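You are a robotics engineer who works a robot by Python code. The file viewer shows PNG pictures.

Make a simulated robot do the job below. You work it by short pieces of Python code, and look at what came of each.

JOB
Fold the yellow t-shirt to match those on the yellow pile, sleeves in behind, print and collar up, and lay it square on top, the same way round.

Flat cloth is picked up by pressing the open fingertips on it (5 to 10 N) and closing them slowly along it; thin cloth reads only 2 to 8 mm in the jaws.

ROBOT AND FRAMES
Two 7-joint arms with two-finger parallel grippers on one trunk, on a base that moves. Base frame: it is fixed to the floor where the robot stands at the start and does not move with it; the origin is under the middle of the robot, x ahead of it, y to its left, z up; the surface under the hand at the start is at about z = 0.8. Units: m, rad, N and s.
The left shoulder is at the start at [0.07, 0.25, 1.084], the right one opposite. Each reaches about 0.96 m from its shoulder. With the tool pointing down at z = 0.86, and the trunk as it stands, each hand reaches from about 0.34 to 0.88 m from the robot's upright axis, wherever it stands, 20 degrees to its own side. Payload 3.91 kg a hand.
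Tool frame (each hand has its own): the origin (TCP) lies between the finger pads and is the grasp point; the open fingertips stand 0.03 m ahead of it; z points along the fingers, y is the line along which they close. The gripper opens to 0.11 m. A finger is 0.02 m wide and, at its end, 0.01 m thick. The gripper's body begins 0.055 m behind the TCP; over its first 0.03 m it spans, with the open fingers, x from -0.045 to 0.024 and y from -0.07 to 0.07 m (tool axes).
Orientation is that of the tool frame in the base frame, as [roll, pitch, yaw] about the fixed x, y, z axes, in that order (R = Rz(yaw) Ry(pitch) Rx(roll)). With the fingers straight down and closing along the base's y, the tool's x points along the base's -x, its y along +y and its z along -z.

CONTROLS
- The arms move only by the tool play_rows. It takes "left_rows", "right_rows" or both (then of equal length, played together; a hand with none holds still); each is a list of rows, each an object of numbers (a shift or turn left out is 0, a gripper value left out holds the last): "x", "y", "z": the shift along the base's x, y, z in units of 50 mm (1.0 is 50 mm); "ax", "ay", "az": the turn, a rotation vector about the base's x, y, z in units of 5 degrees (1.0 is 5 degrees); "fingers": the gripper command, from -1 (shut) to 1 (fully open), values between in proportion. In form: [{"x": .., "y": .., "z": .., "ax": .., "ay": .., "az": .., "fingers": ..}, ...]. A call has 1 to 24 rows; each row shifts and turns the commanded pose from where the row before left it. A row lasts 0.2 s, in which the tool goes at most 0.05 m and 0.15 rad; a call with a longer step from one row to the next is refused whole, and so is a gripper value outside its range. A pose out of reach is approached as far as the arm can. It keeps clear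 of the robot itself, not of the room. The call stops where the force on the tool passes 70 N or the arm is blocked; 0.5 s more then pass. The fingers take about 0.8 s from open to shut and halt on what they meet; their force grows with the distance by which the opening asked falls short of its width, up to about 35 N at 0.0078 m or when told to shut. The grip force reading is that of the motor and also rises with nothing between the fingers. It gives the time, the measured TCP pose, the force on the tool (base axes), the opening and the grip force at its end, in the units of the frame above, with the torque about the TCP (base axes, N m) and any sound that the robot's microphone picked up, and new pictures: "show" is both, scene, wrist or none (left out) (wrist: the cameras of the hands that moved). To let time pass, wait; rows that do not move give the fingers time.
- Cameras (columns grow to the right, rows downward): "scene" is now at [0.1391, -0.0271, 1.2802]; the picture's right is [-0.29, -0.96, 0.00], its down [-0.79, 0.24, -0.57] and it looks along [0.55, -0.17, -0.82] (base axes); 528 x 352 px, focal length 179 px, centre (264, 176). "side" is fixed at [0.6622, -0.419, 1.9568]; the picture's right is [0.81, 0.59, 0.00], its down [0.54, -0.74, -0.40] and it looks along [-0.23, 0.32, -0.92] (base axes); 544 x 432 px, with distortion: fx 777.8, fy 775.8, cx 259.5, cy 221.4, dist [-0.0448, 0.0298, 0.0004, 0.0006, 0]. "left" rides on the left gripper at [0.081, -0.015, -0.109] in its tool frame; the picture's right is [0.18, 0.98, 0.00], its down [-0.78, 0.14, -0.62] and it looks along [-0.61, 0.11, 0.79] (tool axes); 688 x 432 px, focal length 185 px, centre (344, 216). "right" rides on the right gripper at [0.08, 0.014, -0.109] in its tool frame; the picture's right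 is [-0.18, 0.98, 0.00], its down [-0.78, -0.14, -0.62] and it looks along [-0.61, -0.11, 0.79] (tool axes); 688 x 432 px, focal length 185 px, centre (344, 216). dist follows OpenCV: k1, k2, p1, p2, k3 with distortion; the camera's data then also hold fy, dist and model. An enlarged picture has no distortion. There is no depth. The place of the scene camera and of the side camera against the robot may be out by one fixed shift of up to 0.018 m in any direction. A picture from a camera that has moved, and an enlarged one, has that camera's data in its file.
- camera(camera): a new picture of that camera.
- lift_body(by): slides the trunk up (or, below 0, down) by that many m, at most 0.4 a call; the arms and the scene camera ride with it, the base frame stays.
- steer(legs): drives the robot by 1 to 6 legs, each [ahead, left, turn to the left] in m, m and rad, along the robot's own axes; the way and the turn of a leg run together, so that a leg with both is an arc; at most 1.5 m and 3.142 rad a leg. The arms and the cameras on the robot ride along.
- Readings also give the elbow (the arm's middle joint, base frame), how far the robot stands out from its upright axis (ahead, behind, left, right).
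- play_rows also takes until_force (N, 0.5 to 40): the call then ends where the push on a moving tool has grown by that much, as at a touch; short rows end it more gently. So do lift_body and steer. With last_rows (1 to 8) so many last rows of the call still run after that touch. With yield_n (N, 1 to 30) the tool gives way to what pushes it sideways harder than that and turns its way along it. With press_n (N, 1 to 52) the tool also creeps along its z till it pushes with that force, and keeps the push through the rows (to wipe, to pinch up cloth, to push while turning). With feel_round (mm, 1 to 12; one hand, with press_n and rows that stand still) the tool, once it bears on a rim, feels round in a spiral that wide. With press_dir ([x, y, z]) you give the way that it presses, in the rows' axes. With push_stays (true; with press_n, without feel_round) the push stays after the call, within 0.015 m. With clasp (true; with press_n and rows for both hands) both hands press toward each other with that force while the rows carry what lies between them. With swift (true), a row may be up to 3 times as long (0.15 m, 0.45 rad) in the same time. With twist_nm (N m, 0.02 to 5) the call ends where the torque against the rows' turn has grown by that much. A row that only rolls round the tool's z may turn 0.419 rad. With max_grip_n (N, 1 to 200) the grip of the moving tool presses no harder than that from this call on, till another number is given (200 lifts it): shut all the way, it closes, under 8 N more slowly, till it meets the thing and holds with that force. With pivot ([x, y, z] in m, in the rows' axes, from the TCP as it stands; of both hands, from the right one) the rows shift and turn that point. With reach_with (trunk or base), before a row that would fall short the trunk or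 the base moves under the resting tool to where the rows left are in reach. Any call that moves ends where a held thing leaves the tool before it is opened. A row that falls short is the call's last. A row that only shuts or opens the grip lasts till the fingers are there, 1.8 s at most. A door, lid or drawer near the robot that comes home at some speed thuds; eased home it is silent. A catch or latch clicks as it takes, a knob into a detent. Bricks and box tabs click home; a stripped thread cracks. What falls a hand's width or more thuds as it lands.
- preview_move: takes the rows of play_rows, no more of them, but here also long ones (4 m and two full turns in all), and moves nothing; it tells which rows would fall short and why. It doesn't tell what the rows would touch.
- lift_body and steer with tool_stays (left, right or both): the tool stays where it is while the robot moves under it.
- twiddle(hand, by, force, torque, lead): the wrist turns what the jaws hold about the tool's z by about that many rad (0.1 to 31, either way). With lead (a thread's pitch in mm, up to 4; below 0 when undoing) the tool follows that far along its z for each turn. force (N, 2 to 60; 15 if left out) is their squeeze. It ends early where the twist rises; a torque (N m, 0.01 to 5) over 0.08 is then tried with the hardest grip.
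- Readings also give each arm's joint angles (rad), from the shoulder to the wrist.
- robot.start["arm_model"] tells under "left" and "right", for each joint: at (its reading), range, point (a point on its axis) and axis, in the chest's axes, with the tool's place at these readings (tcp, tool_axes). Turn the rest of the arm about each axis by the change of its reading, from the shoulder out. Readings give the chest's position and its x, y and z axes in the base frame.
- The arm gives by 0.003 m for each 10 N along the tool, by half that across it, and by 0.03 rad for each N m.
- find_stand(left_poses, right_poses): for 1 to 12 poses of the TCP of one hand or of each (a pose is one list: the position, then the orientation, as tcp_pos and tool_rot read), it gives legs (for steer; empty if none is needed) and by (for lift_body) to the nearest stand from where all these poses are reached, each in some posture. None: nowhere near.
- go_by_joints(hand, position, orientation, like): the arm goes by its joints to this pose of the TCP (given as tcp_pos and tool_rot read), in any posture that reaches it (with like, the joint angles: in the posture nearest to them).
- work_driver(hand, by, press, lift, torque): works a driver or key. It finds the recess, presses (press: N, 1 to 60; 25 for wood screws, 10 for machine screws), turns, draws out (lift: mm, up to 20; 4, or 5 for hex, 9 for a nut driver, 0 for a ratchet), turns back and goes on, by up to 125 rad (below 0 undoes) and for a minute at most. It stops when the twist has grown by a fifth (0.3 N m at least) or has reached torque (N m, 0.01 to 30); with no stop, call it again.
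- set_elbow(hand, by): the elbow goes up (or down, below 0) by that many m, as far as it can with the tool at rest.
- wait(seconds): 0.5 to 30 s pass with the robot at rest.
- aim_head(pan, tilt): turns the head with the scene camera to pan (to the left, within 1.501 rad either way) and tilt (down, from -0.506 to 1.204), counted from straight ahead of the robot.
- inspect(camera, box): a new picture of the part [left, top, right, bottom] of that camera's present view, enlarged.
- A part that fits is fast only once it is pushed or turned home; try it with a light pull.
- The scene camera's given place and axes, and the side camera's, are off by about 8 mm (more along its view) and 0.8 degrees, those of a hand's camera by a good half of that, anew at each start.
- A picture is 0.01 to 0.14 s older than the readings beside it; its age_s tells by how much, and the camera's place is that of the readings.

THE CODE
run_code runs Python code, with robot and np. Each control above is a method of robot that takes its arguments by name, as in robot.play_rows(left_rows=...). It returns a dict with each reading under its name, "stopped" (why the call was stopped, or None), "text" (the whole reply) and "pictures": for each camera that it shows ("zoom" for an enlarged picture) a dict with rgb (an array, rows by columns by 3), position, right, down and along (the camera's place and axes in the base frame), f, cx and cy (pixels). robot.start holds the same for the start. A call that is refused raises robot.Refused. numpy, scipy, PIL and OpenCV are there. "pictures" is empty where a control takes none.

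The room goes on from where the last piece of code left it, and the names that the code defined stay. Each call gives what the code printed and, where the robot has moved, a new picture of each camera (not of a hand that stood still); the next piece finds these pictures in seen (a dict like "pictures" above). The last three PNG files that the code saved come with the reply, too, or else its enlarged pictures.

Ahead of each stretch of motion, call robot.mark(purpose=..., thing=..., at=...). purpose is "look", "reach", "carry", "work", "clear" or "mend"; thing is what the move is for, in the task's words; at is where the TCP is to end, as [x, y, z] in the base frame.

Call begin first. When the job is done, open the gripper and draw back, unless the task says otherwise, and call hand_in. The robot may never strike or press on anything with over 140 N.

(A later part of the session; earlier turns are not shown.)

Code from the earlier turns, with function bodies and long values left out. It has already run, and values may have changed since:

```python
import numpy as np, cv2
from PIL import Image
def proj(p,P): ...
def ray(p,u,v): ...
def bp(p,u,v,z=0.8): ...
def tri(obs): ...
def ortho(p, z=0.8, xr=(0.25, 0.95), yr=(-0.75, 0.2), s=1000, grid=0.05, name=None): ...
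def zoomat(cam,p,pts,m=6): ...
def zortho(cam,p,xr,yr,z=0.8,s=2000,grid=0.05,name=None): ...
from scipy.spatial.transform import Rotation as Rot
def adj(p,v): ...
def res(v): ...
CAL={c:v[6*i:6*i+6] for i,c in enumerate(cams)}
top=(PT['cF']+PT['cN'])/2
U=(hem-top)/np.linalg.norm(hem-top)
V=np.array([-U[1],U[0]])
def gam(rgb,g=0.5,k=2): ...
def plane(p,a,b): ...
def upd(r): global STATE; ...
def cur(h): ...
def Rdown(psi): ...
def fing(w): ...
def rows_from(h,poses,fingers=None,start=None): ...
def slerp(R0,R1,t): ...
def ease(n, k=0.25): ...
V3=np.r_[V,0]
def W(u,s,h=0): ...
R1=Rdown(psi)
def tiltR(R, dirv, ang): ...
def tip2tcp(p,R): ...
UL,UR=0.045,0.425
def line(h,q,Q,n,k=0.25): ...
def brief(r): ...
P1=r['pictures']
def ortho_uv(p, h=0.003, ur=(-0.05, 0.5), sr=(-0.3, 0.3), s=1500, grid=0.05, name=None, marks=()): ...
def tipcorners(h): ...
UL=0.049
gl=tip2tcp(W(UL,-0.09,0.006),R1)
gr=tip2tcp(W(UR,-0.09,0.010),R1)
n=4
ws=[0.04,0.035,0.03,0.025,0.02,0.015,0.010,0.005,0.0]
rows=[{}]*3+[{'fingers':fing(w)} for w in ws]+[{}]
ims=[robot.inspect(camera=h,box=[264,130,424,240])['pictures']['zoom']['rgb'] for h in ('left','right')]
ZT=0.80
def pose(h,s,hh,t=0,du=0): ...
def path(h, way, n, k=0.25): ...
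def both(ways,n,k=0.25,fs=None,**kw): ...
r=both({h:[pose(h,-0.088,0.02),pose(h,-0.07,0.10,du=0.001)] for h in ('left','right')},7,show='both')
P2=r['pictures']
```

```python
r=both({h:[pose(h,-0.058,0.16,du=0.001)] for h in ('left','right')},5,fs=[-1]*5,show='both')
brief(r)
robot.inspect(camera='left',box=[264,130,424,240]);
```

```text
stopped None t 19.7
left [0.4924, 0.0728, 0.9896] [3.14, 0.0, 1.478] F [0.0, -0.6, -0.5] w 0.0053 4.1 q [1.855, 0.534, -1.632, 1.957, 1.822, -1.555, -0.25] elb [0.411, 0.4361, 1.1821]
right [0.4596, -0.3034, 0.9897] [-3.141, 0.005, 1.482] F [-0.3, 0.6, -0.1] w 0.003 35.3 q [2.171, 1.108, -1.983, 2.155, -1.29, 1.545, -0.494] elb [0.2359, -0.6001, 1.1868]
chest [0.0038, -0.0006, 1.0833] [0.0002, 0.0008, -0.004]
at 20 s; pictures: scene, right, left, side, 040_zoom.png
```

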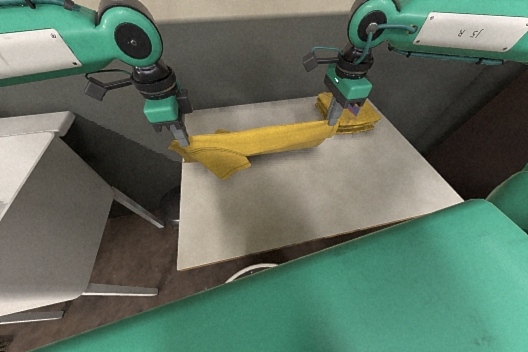

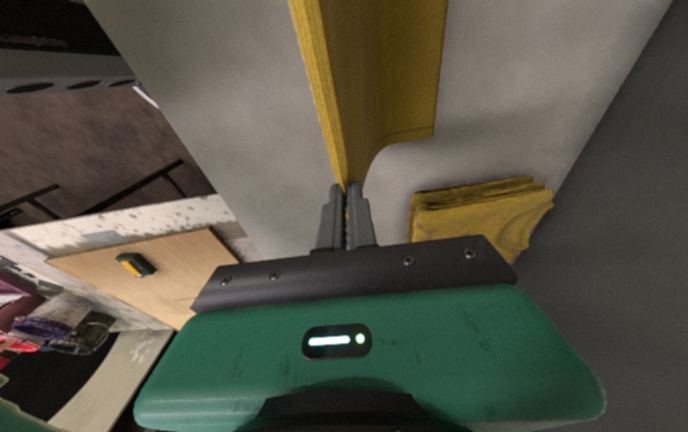

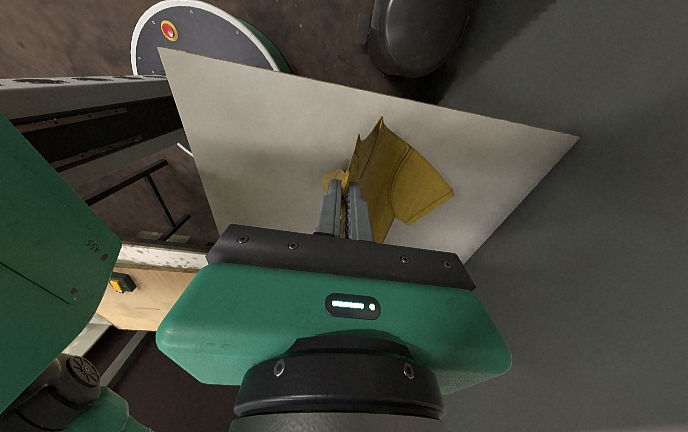

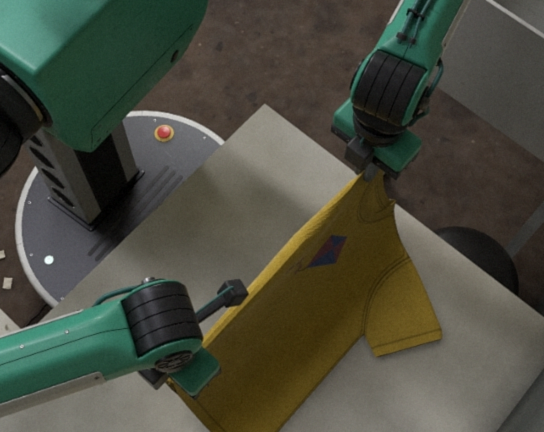

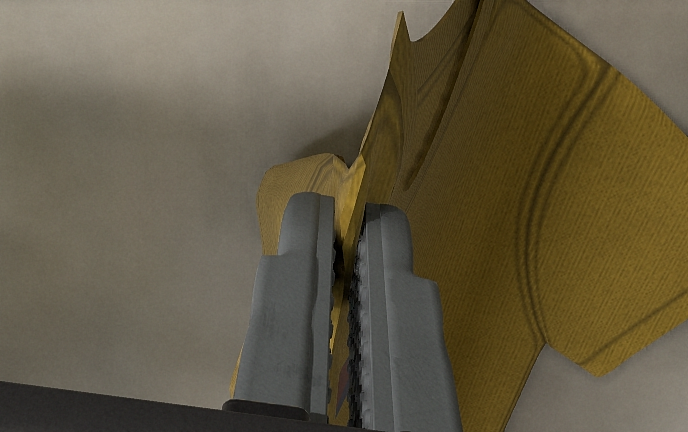

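```python
r=both({h:[pose(h,-0.045,0.25,du=0.001),pose(h,-0.04,0.35,du=0.001)] for h in ('left','right')},11,show='both')
brief(r); P3=r['pictures']
a=robot.inspect(camera='scene',box=[120,0,400,200])['pictures']['zoom']['rgb']
b=robot.inspect(camera='left',box=[264,110,424,240])['pictures']['zoom']['rgb']
c=robot.inspect(camera='right',box=[250,0,450,240])['pictures']['zoom']['rgb']
Image.fromarray(gam(a,0.7,2)).save('a.png');Image.fromarray(gam(np.hstack([b,c]),0.7,1)).save('b.png')
```

```text
stopped None t 23.0
left [0.5101, 0.0713, 1.1807] [3.14, -0.002, 1.48] F [-0.1, -0.8, -0.4] w 0.0053 3.8 q [2.112, 0.457, -1.511, 1.653, 2.087, -1.812, -0.387] elb [0.3849, 0.4089, 1.274]
right [0.4761, -0.3058, 1.1803] [3.14, -0.003, 1.483] F [-0.1, 0.6, -0.5] w 0.003 35.2 q [2.382, 0.974, -1.817, 1.847, -1.016, 1.857, -0.585] elb [0.239, -0.5699, 1.256]
chest [0.0035, -0.0008, 1.0835] [0.0002, 0.0008, -0.004]
at 23 s; pictures: scene, right, left, side, a.png, b.png
```

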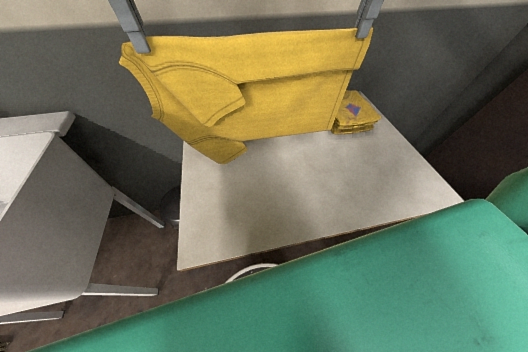

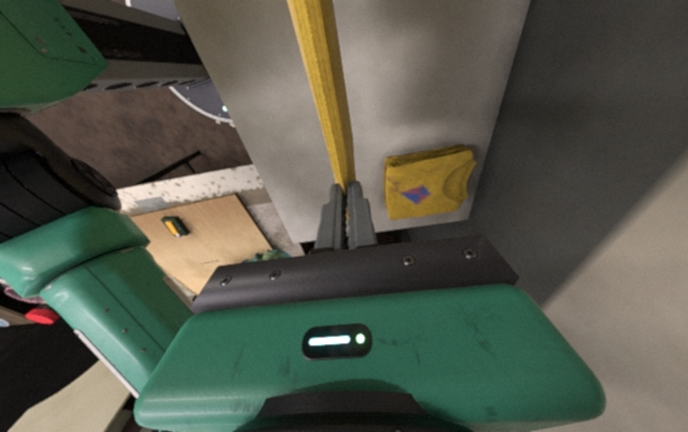

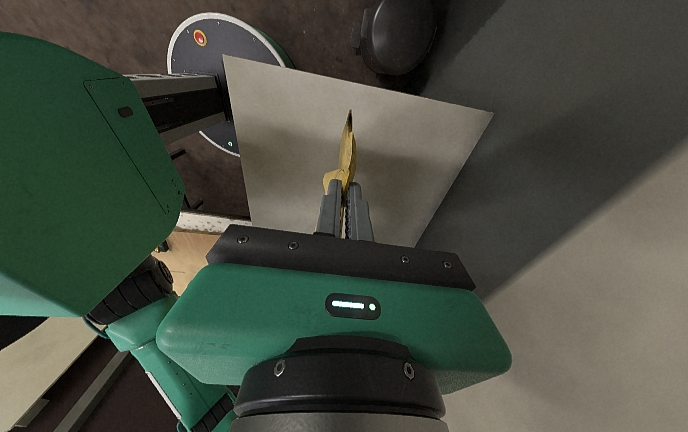

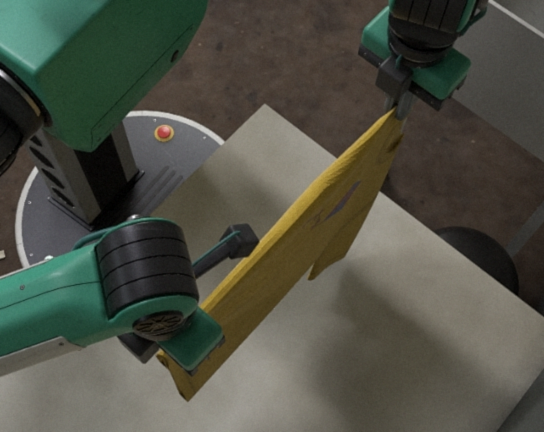

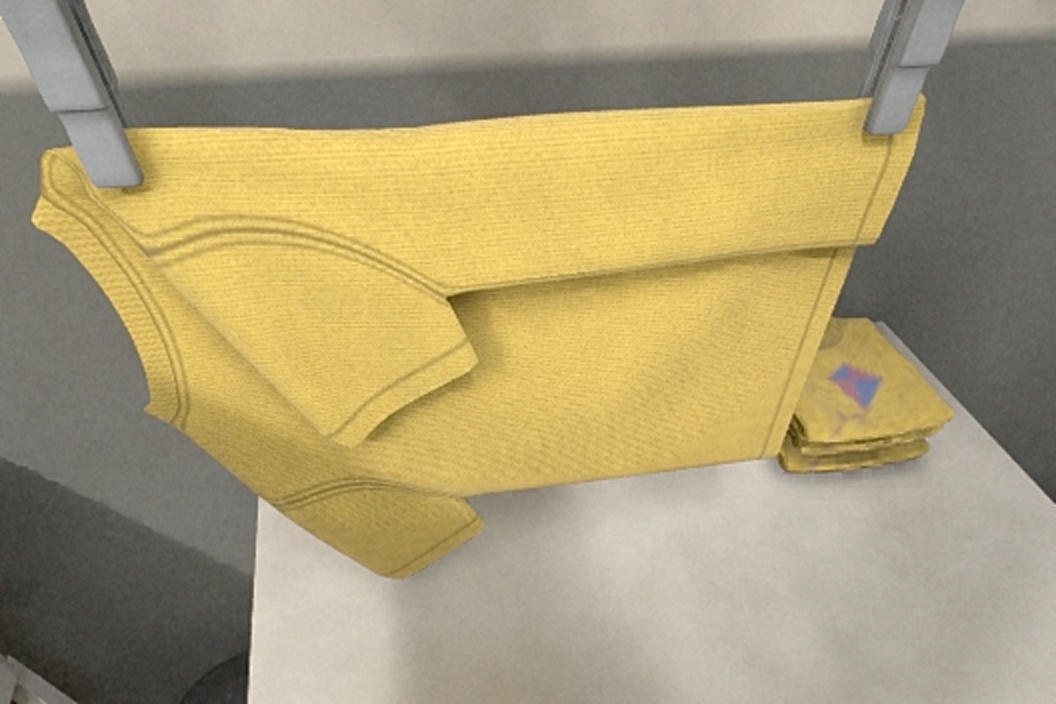

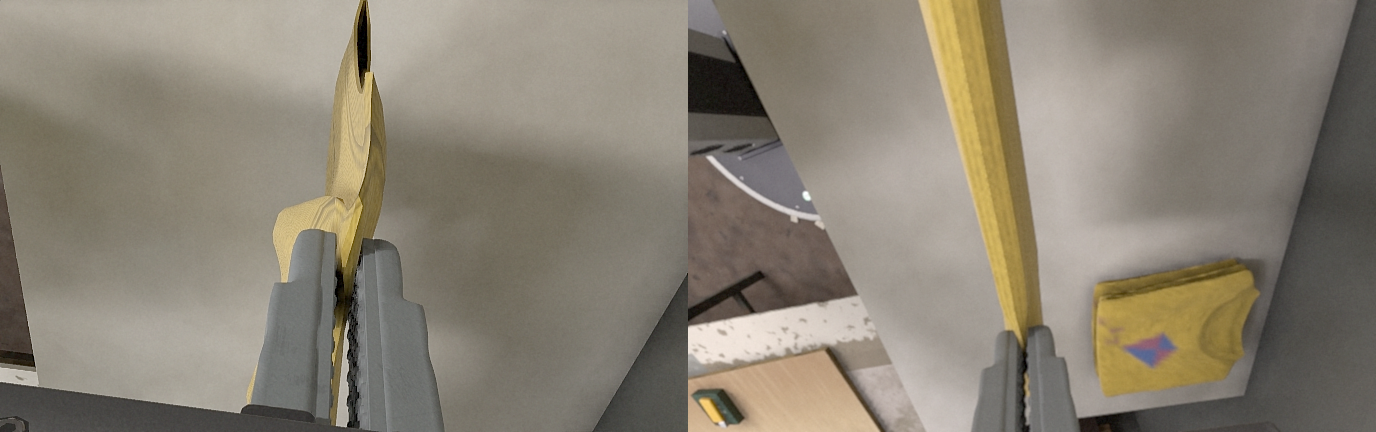

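```python
def cal(p,c):
    if c in ('scene','side'): return adj(p,CAL[c])
    return p
def uvh(X): d=X[:2]-top; return np.array([d@U,d@V,X[2]-ZT])
def bps(p,u,v,s):
    d=ray(p,u,v); o=p['position']; t=(s-(o[:2]-top)@V)/(d[:2]@V); return o+t*d
q=cal(robot.inspect(camera='scene',box=[120,0,400,200])['pictures']['zoom'],'scene')
for nme,(a,b),s in [('L tip',(120,187),-0.05),('R tip',(886,134),-0.05),('crest mid',(500,116),-0.04),('crest hem',(921,95),-0.04),('armpitA',(448,296),-0.052),('hemA',(874,243),-0.052),('sleeveA tip',(348,447),-0.05),('collar N',(33,218),-0.04),('collar F',(146,410),-0.04),('sleeveB tip',(398,577),-0.04),('sleeveB bot',(484,526),-0.04),('armpitB',(468,497),-0.04),('hemB',(779,457),-0.04)]:
    print(nme,np.round(uvh(bps(q,a/2,b/2,s)),3))
qs=cal(P3['side'],'side')
print('sleeve tip tri',[np.round(uvh(x[0]),3) for x in [tri([(q,199,288.5),(qs,311,280)])]], 'hemB',np.round(uvh(tri([(q,389.5,228.5),(qs,187,401)])[0]),3))
print('tape',tri([(P3['right'],175,226),(P2['right'],125,282),(P1['right'],104,303),(P1['left'],94,319)]))
print('board corner',tri([(P3['right'],237,195),(P2['right'],205,245),(P1['right'],192,264)]))
print('bench corner',tri([(P3['right'],255,166),(P2['right'],203,210),(P1['right'],178,229)]))
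print('foot bar',[np.round(bp(P3['right'],*a,0.03),3) for a in [(199,153),(160,175),(190,168)]])
a=robot.inspect(camera='right',box=[80,60,330,290])['pictures']['zoom']['rgb']
Image.fromarray(gam(a,0.6,2)).save('a.png')
Zp=robot.inspect(camera='right',box=[370,130,490,230])['pictures']['zoom']
ortho(Zp,0.848,(0.48,0.84),(-0.70,-0.34),2000,name='b.png');
```

```text
L tip [ 0.049 -0.05   0.351]
R tip [ 0.425 -0.05   0.348]
crest mid [ 0.223 -0.04   0.364]
crest hem [ 0.445 -0.04   0.36 ]
armpitA [ 0.188 -0.052  0.288]
hemA [ 0.444 -0.052  0.293]
sleeveA tip [ 0.111 -0.05   0.194]
collar N [ 0.003 -0.04   0.337]
collar F [ 0.001 -0.04   0.232]
sleeveB tip [ 0.117 -0.04   0.041]
sleeveB bot [ 0.197 -0.04   0.088]
armpitB [ 0.186 -0.04   0.123]
hemB [ 0.448 -0.04   0.118]
Traceback (most recent call last):
  File "code18", line 11, in <module>
    qs=cal(P3['side'],'side')
           ~~^^^^^^^^
KeyError: 'side'
at 23 s; pictures: 047_zoom.png
```

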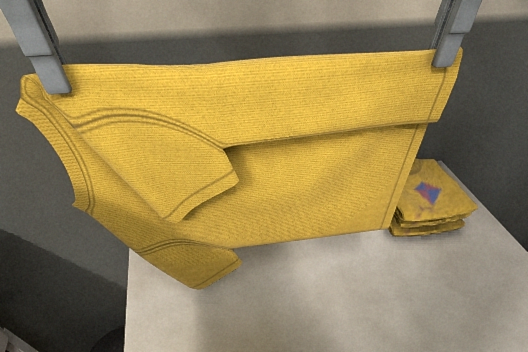

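```python
qs=cal(seen['side'],'side')
print('sleeve tip tri',[np.round(uvh(x[0]),3) for x in [tri([(q,199,288.5),(qs,311,280)])]], 'hemB',np.round(uvh(tri([(q,389.5,228.5),(qs,187,401)])[0]),3))
print('tape',tri([(P3['right'],175,226),(P2['right'],125,282),(P1['right'],104,303),(P1['left'],94,319)]))
print('board corner',tri([(P3['right'],237,195),(P2['right'],205,245),(P1['right'],192,264)]))
print('bench corner',tri([(P3['right'],255,166),(P2['right'],203,210),(P1['right'],178,229)]))
print('foot bar',[np.round(bp(P3['right'],*a,0.03),3) for a in [(199,153),(160,175),(190,168)]])
a=robot.inspect(camera='right',box=[80,60,330,290])['pictures']['zoom']['rgb']
Image.fromarray(gam(a,0.6,2)).save('a.png')
Zp=robot.inspect(camera='right',box=[370,130,490,230])['pictures']['zoom']
ortho(Zp,0.848,(0.48,0.84),(-0.70,-0.34),2000,name='b.png');
```

```text
sleeve tip tri [array([ 0.145, -0.03 ,  0.014])] hemB [ 0.447 -0.032  0.113]
tape (array([-0.28097137, -0.51649176,  0.72820987]), [array([ 0.2, -0.2]), array([ 1.6, -2.1]), array([ 4.6, -2.2]), array([-6.7,  4.3])])
board corner (array([ 0.0318474 , -0.46063684,  0.71473187]), [array([-0.5, -0.2]), array([-1.1, -0.5]), array([2.2, 0.8])])
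bench corner (array([ 0.19371645, -0.33942009,  0.78988624]), [array([-6.6, -6.8]), array([2.2, 2. ]), array([13.3,  8.7])])
foot bar [array([-0.569, -0.385,  0.03 ]), array([-0.963, -0.445,  0.03 ]), array([-0.71 , -0.458,  0.03 ])]
at 23 s; pictures: a.png, b.png
```

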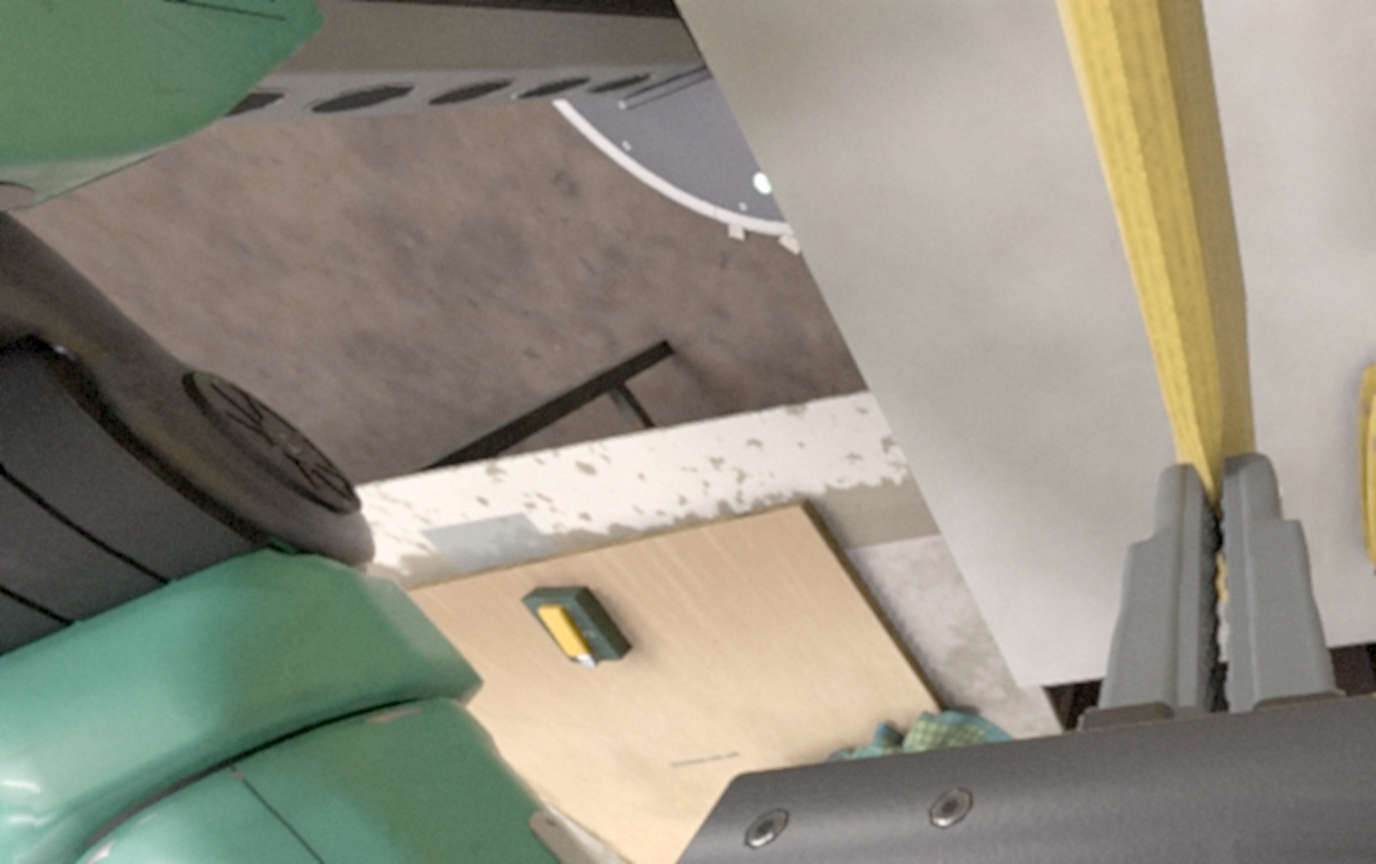

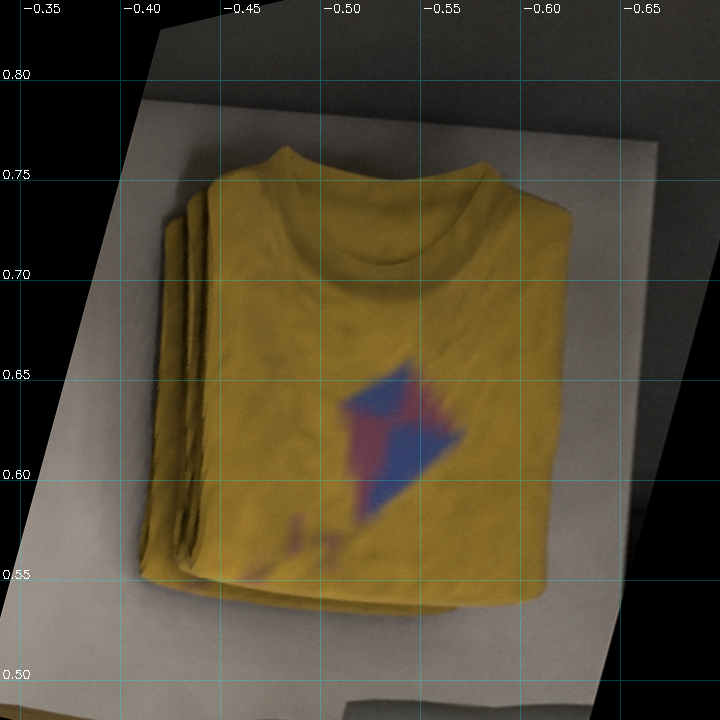

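```python
robot.mark(purpose='work',thing='yellow t-shirt: lay the far sleeve and side down, to be folded behind',at=[float(x) for x in pose('left',0.15,0.158)[0]])
r=both({h:[pose(h,0.15,0.158,du=0.001)] for h in ('left','right')},16,show='both')
brief(r); P4=r['pictures']
q=cal(robot.inspect(camera='scene',box=[160,40,360,190])['pictures']['zoom'],'scene')
b=robot.inspect(camera='left',box=[224,90,424,240])['pictures']['zoom']['rgb']
c=robot.inspect(camera='right',box=[200,0,450,240])['pictures']['zoom']['rgb']
Image.fromarray(gam(q['rgb'],0.7,2)).save('a.png');Image.fromarray(gam(np.hstack([b,c]),0.7,1)).save('b.png')
ortho_uv(q,ur=(-0.05,0.5),sr=(-0.1,0.3),name='c.png');
```

```text
stopped None t 27.5
left [0.6999, 0.0545, 0.9864] [3.138, -0.002, 1.478] F [-0.1, -0.8, -0.3] w 0.0053 4.5 q [1.789, 0.267, -1.688, 1.189, 1.782, -1.592, -0.75] elb [0.4521, 0.3361, 1.1661]
right [0.6655, -0.3223, 0.9876] [3.14, -0.005, 1.482] F [-0.2, 0.7, -0.4] w 0.003 35.2 q [1.979, 0.782, -1.955, 1.456, -1.278, 1.51, -0.871] elb [0.3458, -0.5191, 1.1949]
chest [0.0053, -0.0011, 1.0833] [0.0002, 0.0008, -0.004]
at 28 s; pictures: scene, right, left, side, a.png, b.png, c.png
```

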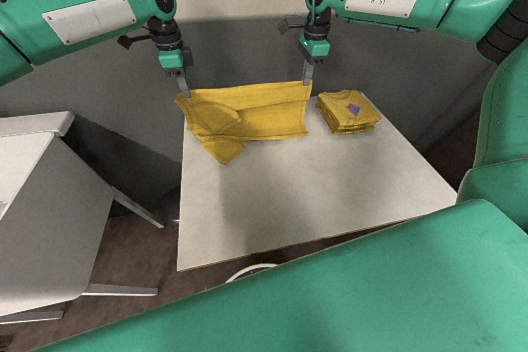

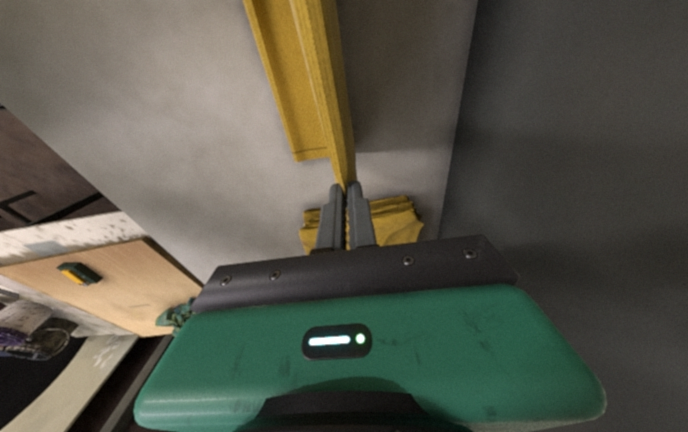

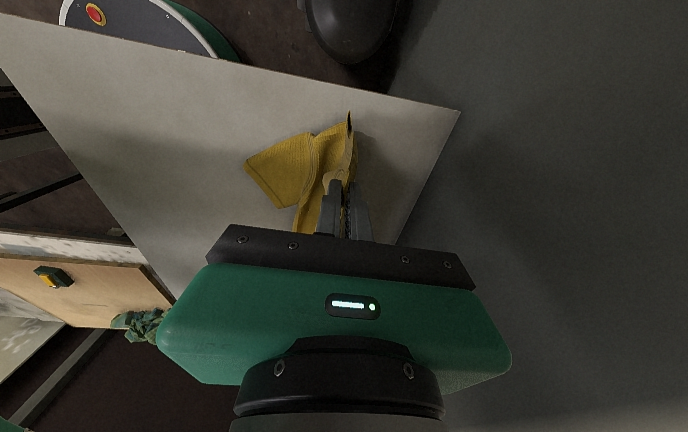

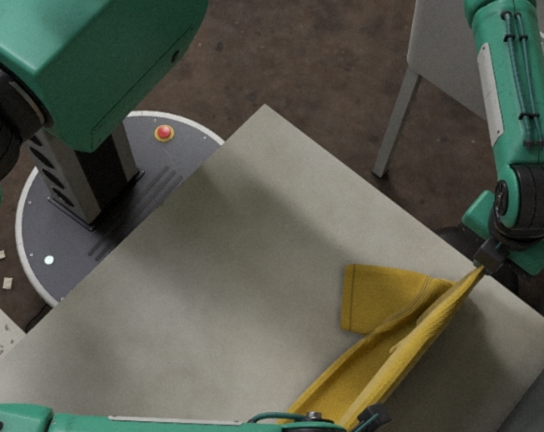

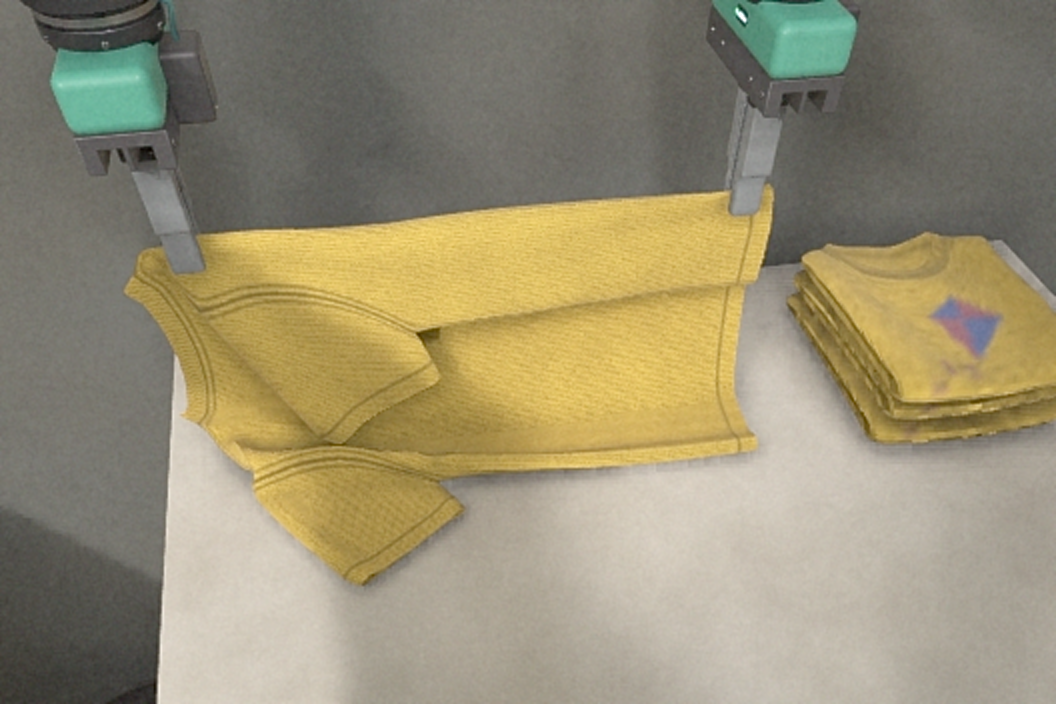

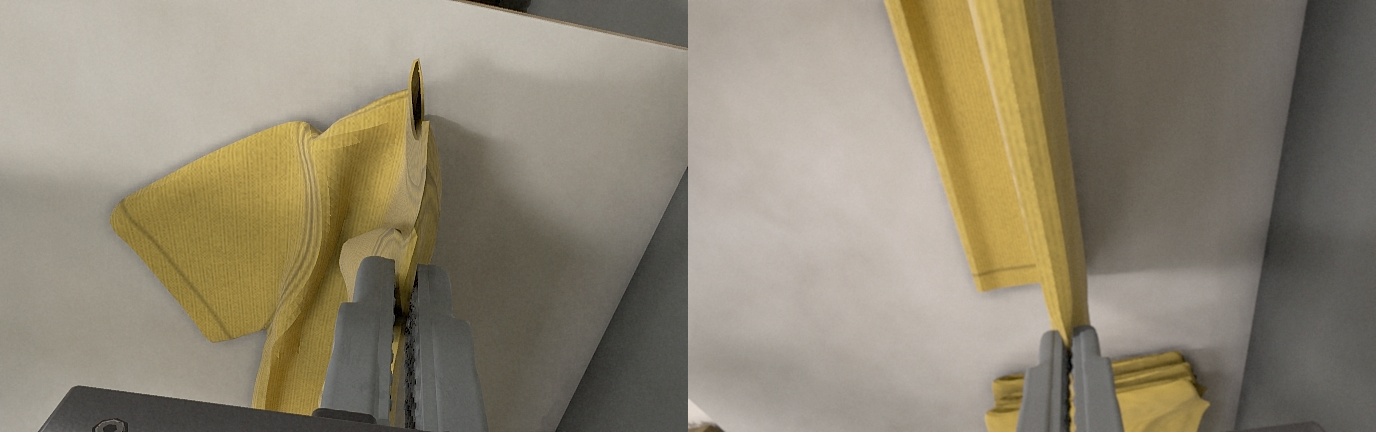

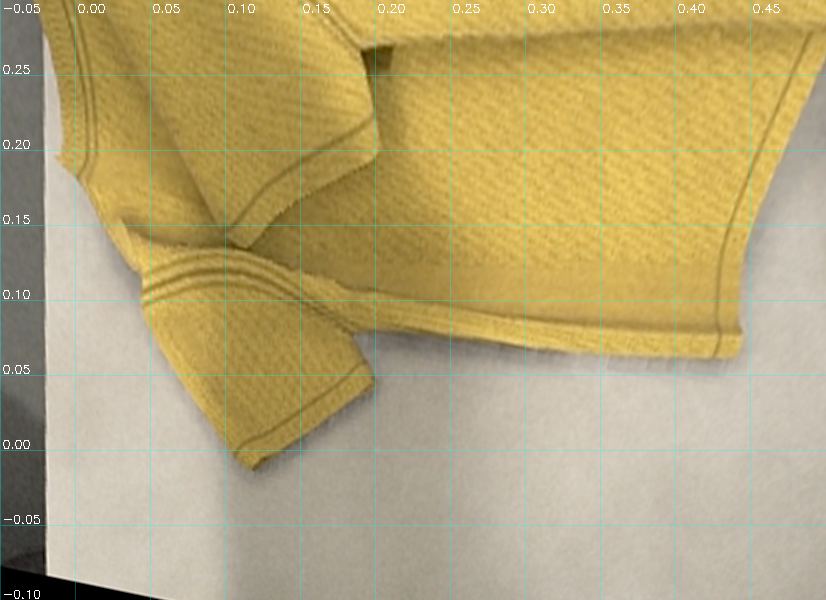

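```python
a=robot.inspect(camera='side',box=[280,250,490,430])['pictures']['zoom']
b=robot.inspect(camera='left',box=[240,105,370,235])['pictures']['zoom']
c=robot.inspect(camera='scene',box=[175,105,275,170])['pictures']['zoom']
Image.fromarray(gam(a['rgb'],0.6,2)).save('a.png');Image.fromarray(gam(b['rgb'],0.6,2)).save('b.png');Image.fromarray(gam(c['rgb'],0.8,2)).save('c.png')
qa=cal(a,'side');qc=cal(c,'scene')
```

```text
at 28 s; pictures: a.png, b.png, c.png
```

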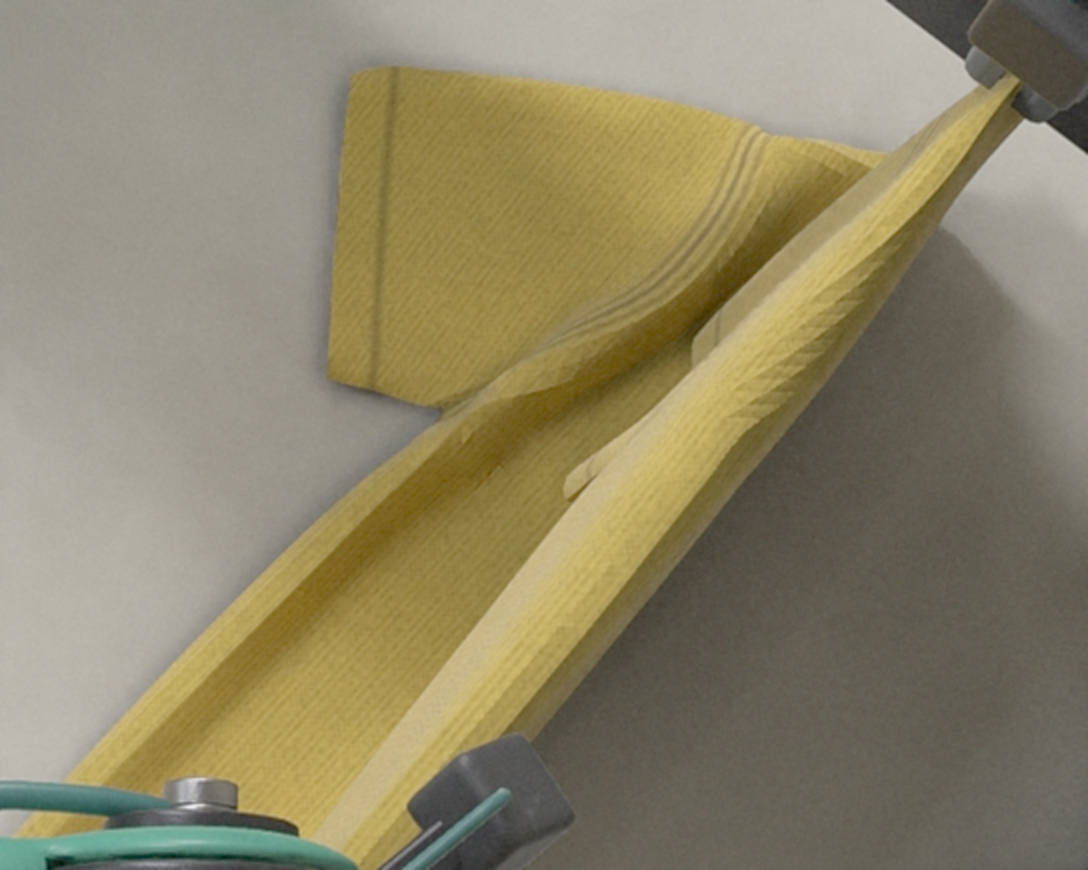

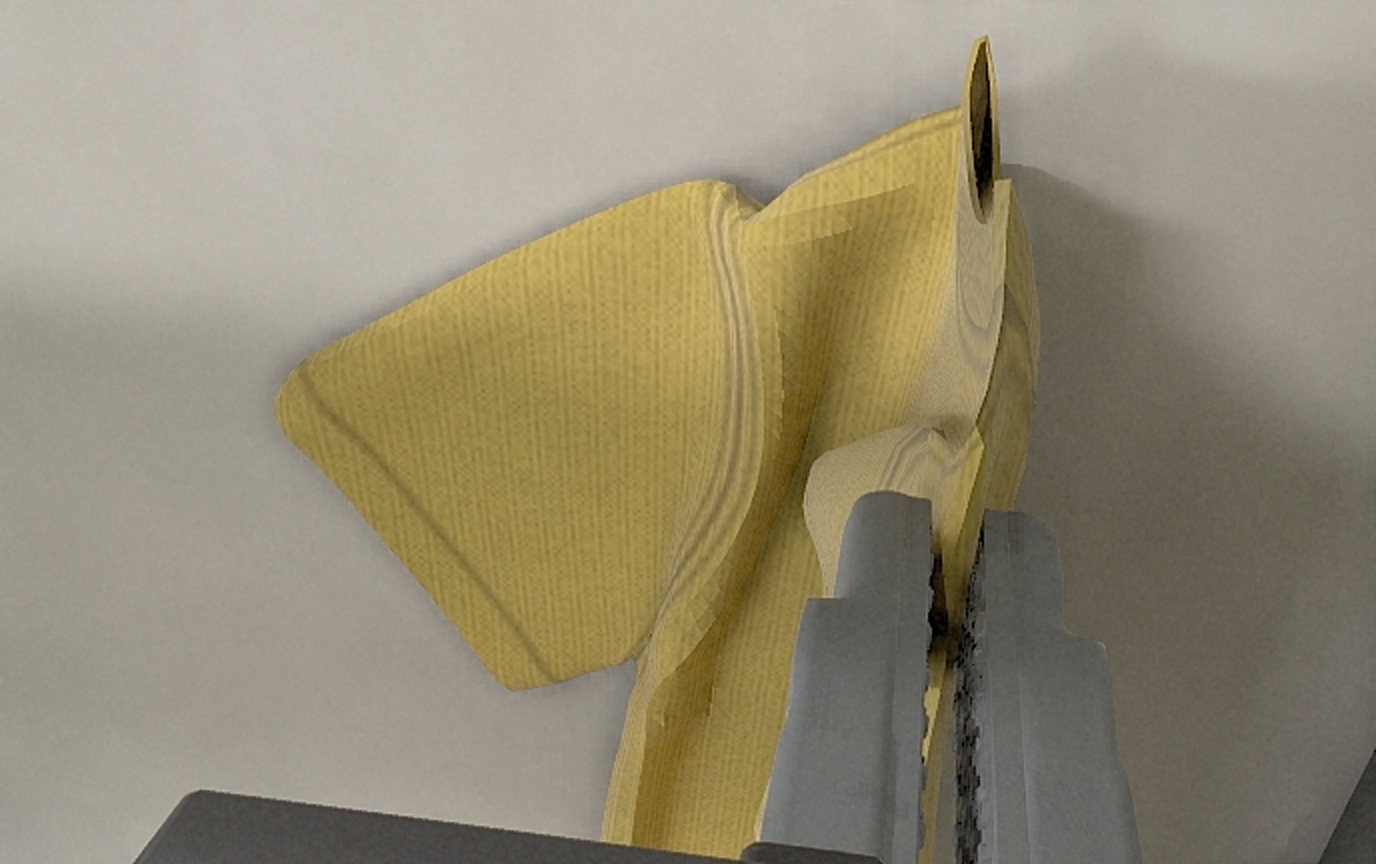

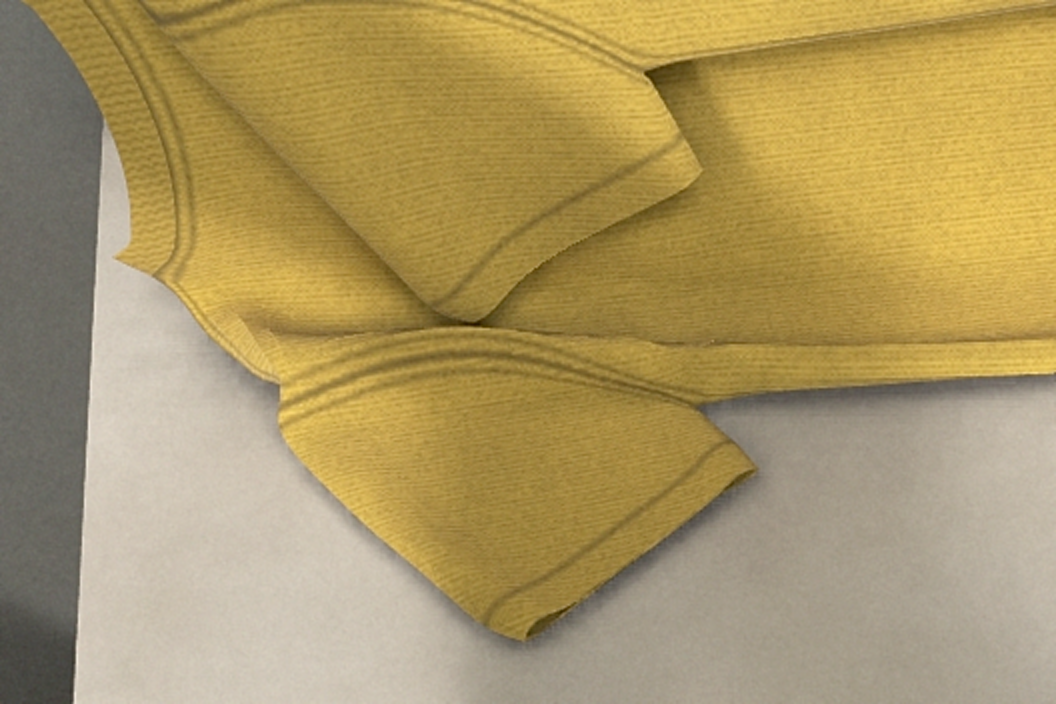

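```python
r=both({h:[pose(h,0.19,0.165,t=12,du=0.001)] for h in ('left','right')},6,show='both')
brief(r); P5=r['pictures']
q=cal(robot.inspect(camera='scene',box=[160,40,360,190])['pictures']['zoom'],'scene')
b=robot.inspect(camera='left',box=[200,90,400,240])['pictures']['zoom']['rgb']
c=robot.inspect(camera='right',box=[200,0,450,240])['pictures']['zoom']['rgb']
Image.fromarray(gam(q['rgb'],0.7,2)).save('a.png');Image.fromarray(gam(np.hstack([b,c]),0.7,1)).save('b.png')
ortho_uv(q,ur=(-0.05,0.5),sr=(-0.1,0.3),name='c.png');
```

```text
stopped None t 29.2
left [0.7332, 0.0511, 0.9948] [2.937, 0.007, 1.484] F [-0.2, -0.6, -0.6] w 0.0053 4.1 q [1.812, 0.274, -1.709, 1.21, 1.662, -1.442, -0.728] elb [0.45, 0.339, 1.173]
right [0.6997, -0.3254, 0.9945] [2.936, -0.004, 1.476] F [-0.5, 0.5, -0.3] w 0.003 34.5 q [2.0, 0.785, -1.974, 1.471, -1.401, 1.353, -0.841] elb [0.3419, -0.52, 1.1991]
chest [0.0054, -0.0011, 1.0825] [0.0002, 0.0008, -0.004]
at 29 s; pictures: scene, right, left, side, a.png, b.png, c.png
```

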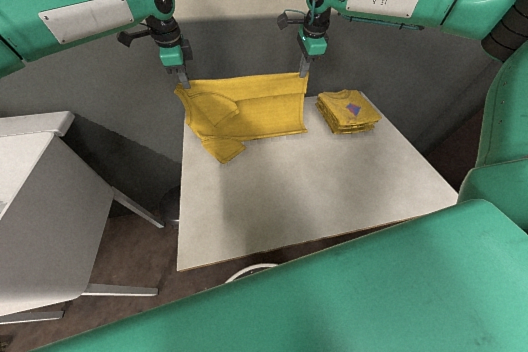

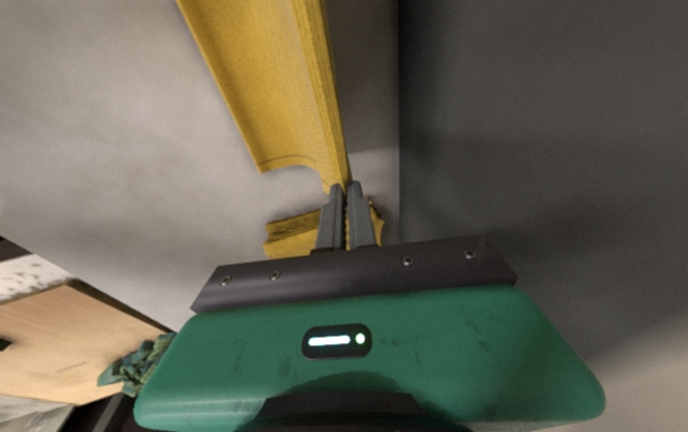

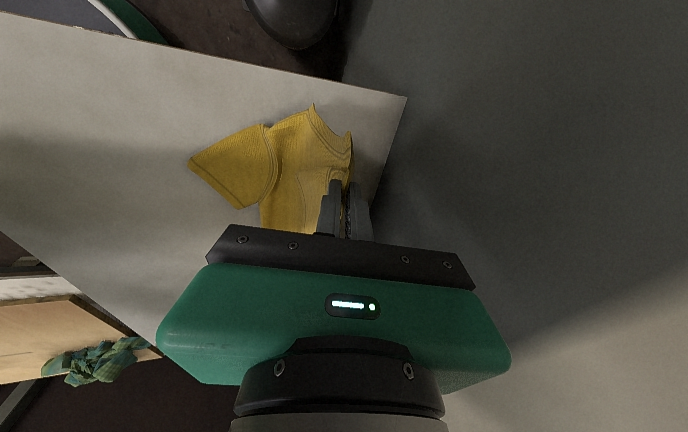

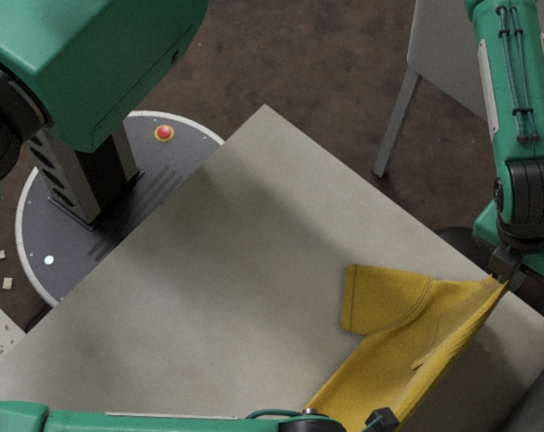

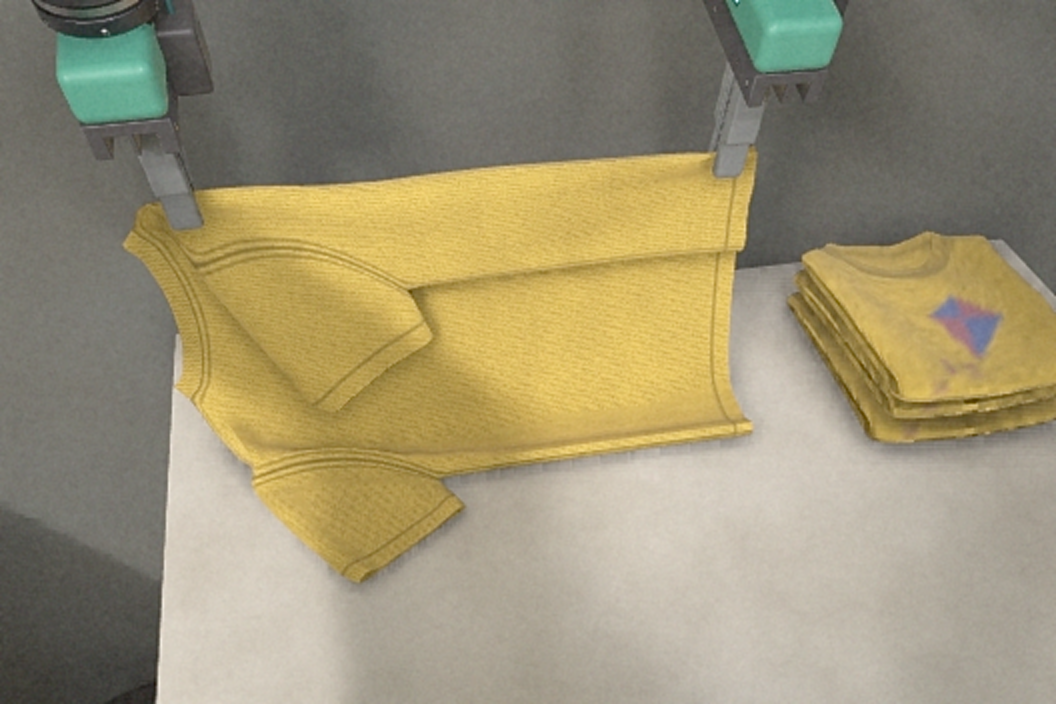

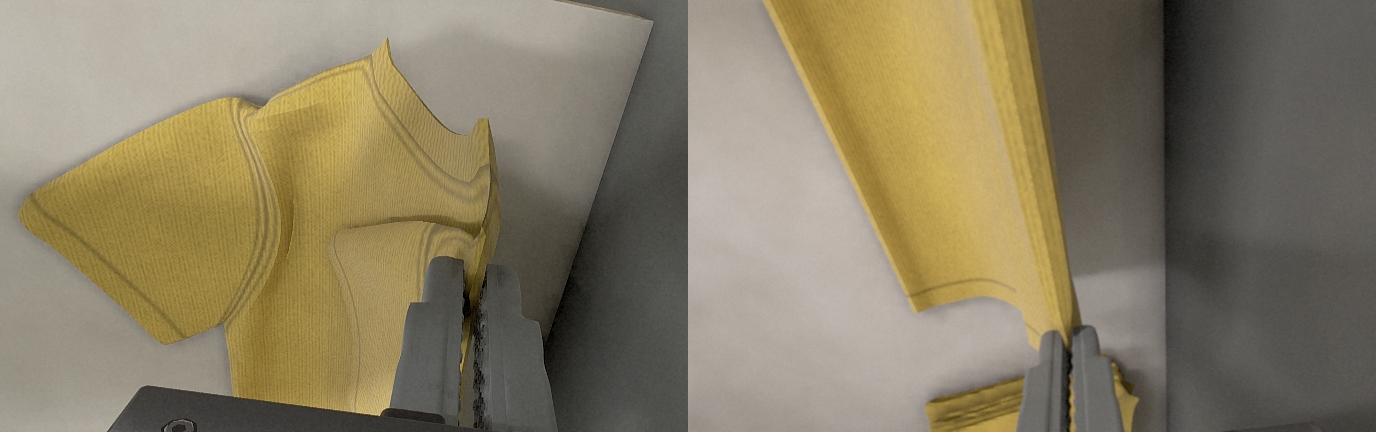

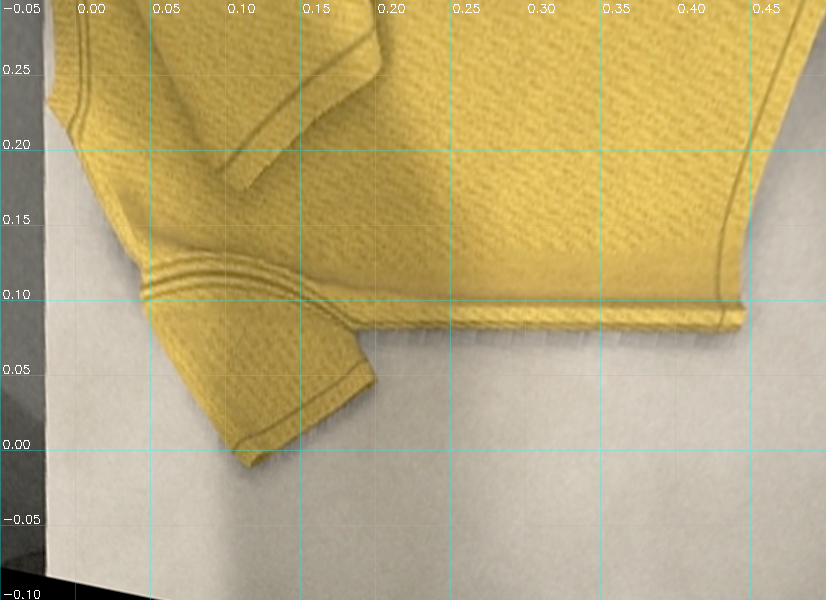

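```python
robot.mark(purpose='work',thing='yellow t-shirt: fold the body over the far side, near side tucked behind',at=[float(x) for x in pose('left',-0.018,0.012,35)[0]])
r=both({h:[pose(h,0.14,0.148,t=16,du=0.001),pose(h,0.072,0.082,t=27,du=0.001),pose(h,0.012,0.034,t=35,du=0.001)] for h in ('left','right')},17,show='both')
brief(r); P6=r['pictures']
q=cal(robot.inspect(camera='scene',box=[160,80,360,210])['pictures']['zoom'],'scene')
b=robot.inspect(camera='left',box=[240,90,520,260])['pictures']['zoom']['rgb']
c=robot.inspect(camera='right',box=[240,0,560,240])['pictures']['zoom']['rgb']
Image.fromarray(gam(q['rgb'],0.7,2)).save('a.png');Image.fromarray(gam(np.hstack([b,c]),0.7,1)).save('b.png')
ortho_uv(cal(robot.camera(camera='side')['pictures']['side'],'side'),h=0.01,ur=(-0.05,0.5),sr=(-0.1,0.3),name='c.png');
```

```text
stopped None t 33.4
left [0.5453, 0.069, 0.8588] [2.536, -0.003, 1.479] F [-0.2, -0.4, -0.7] w 0.0053 4.7 q [1.716, 0.52, -1.925, 2.135, 0.89, -1.288, 0.124] elb [0.4241, 0.4331, 1.129]
right [0.5107, -0.3077, 0.859] [2.531, 0.003, 1.48] F [-1.2, 0.7, -0.2] w 0.003 34.6 q [1.871, 1.171, -2.142, 2.34, -2.335, 1.152, -0.096] elb [0.237, -0.6119, 1.1251]
chest [0.0038, -0.001, 1.0839] [0.0002, 0.0008, -0.004]
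at 35 s; pictures: scene, right, left, side, a.png, b.png, c.png
```

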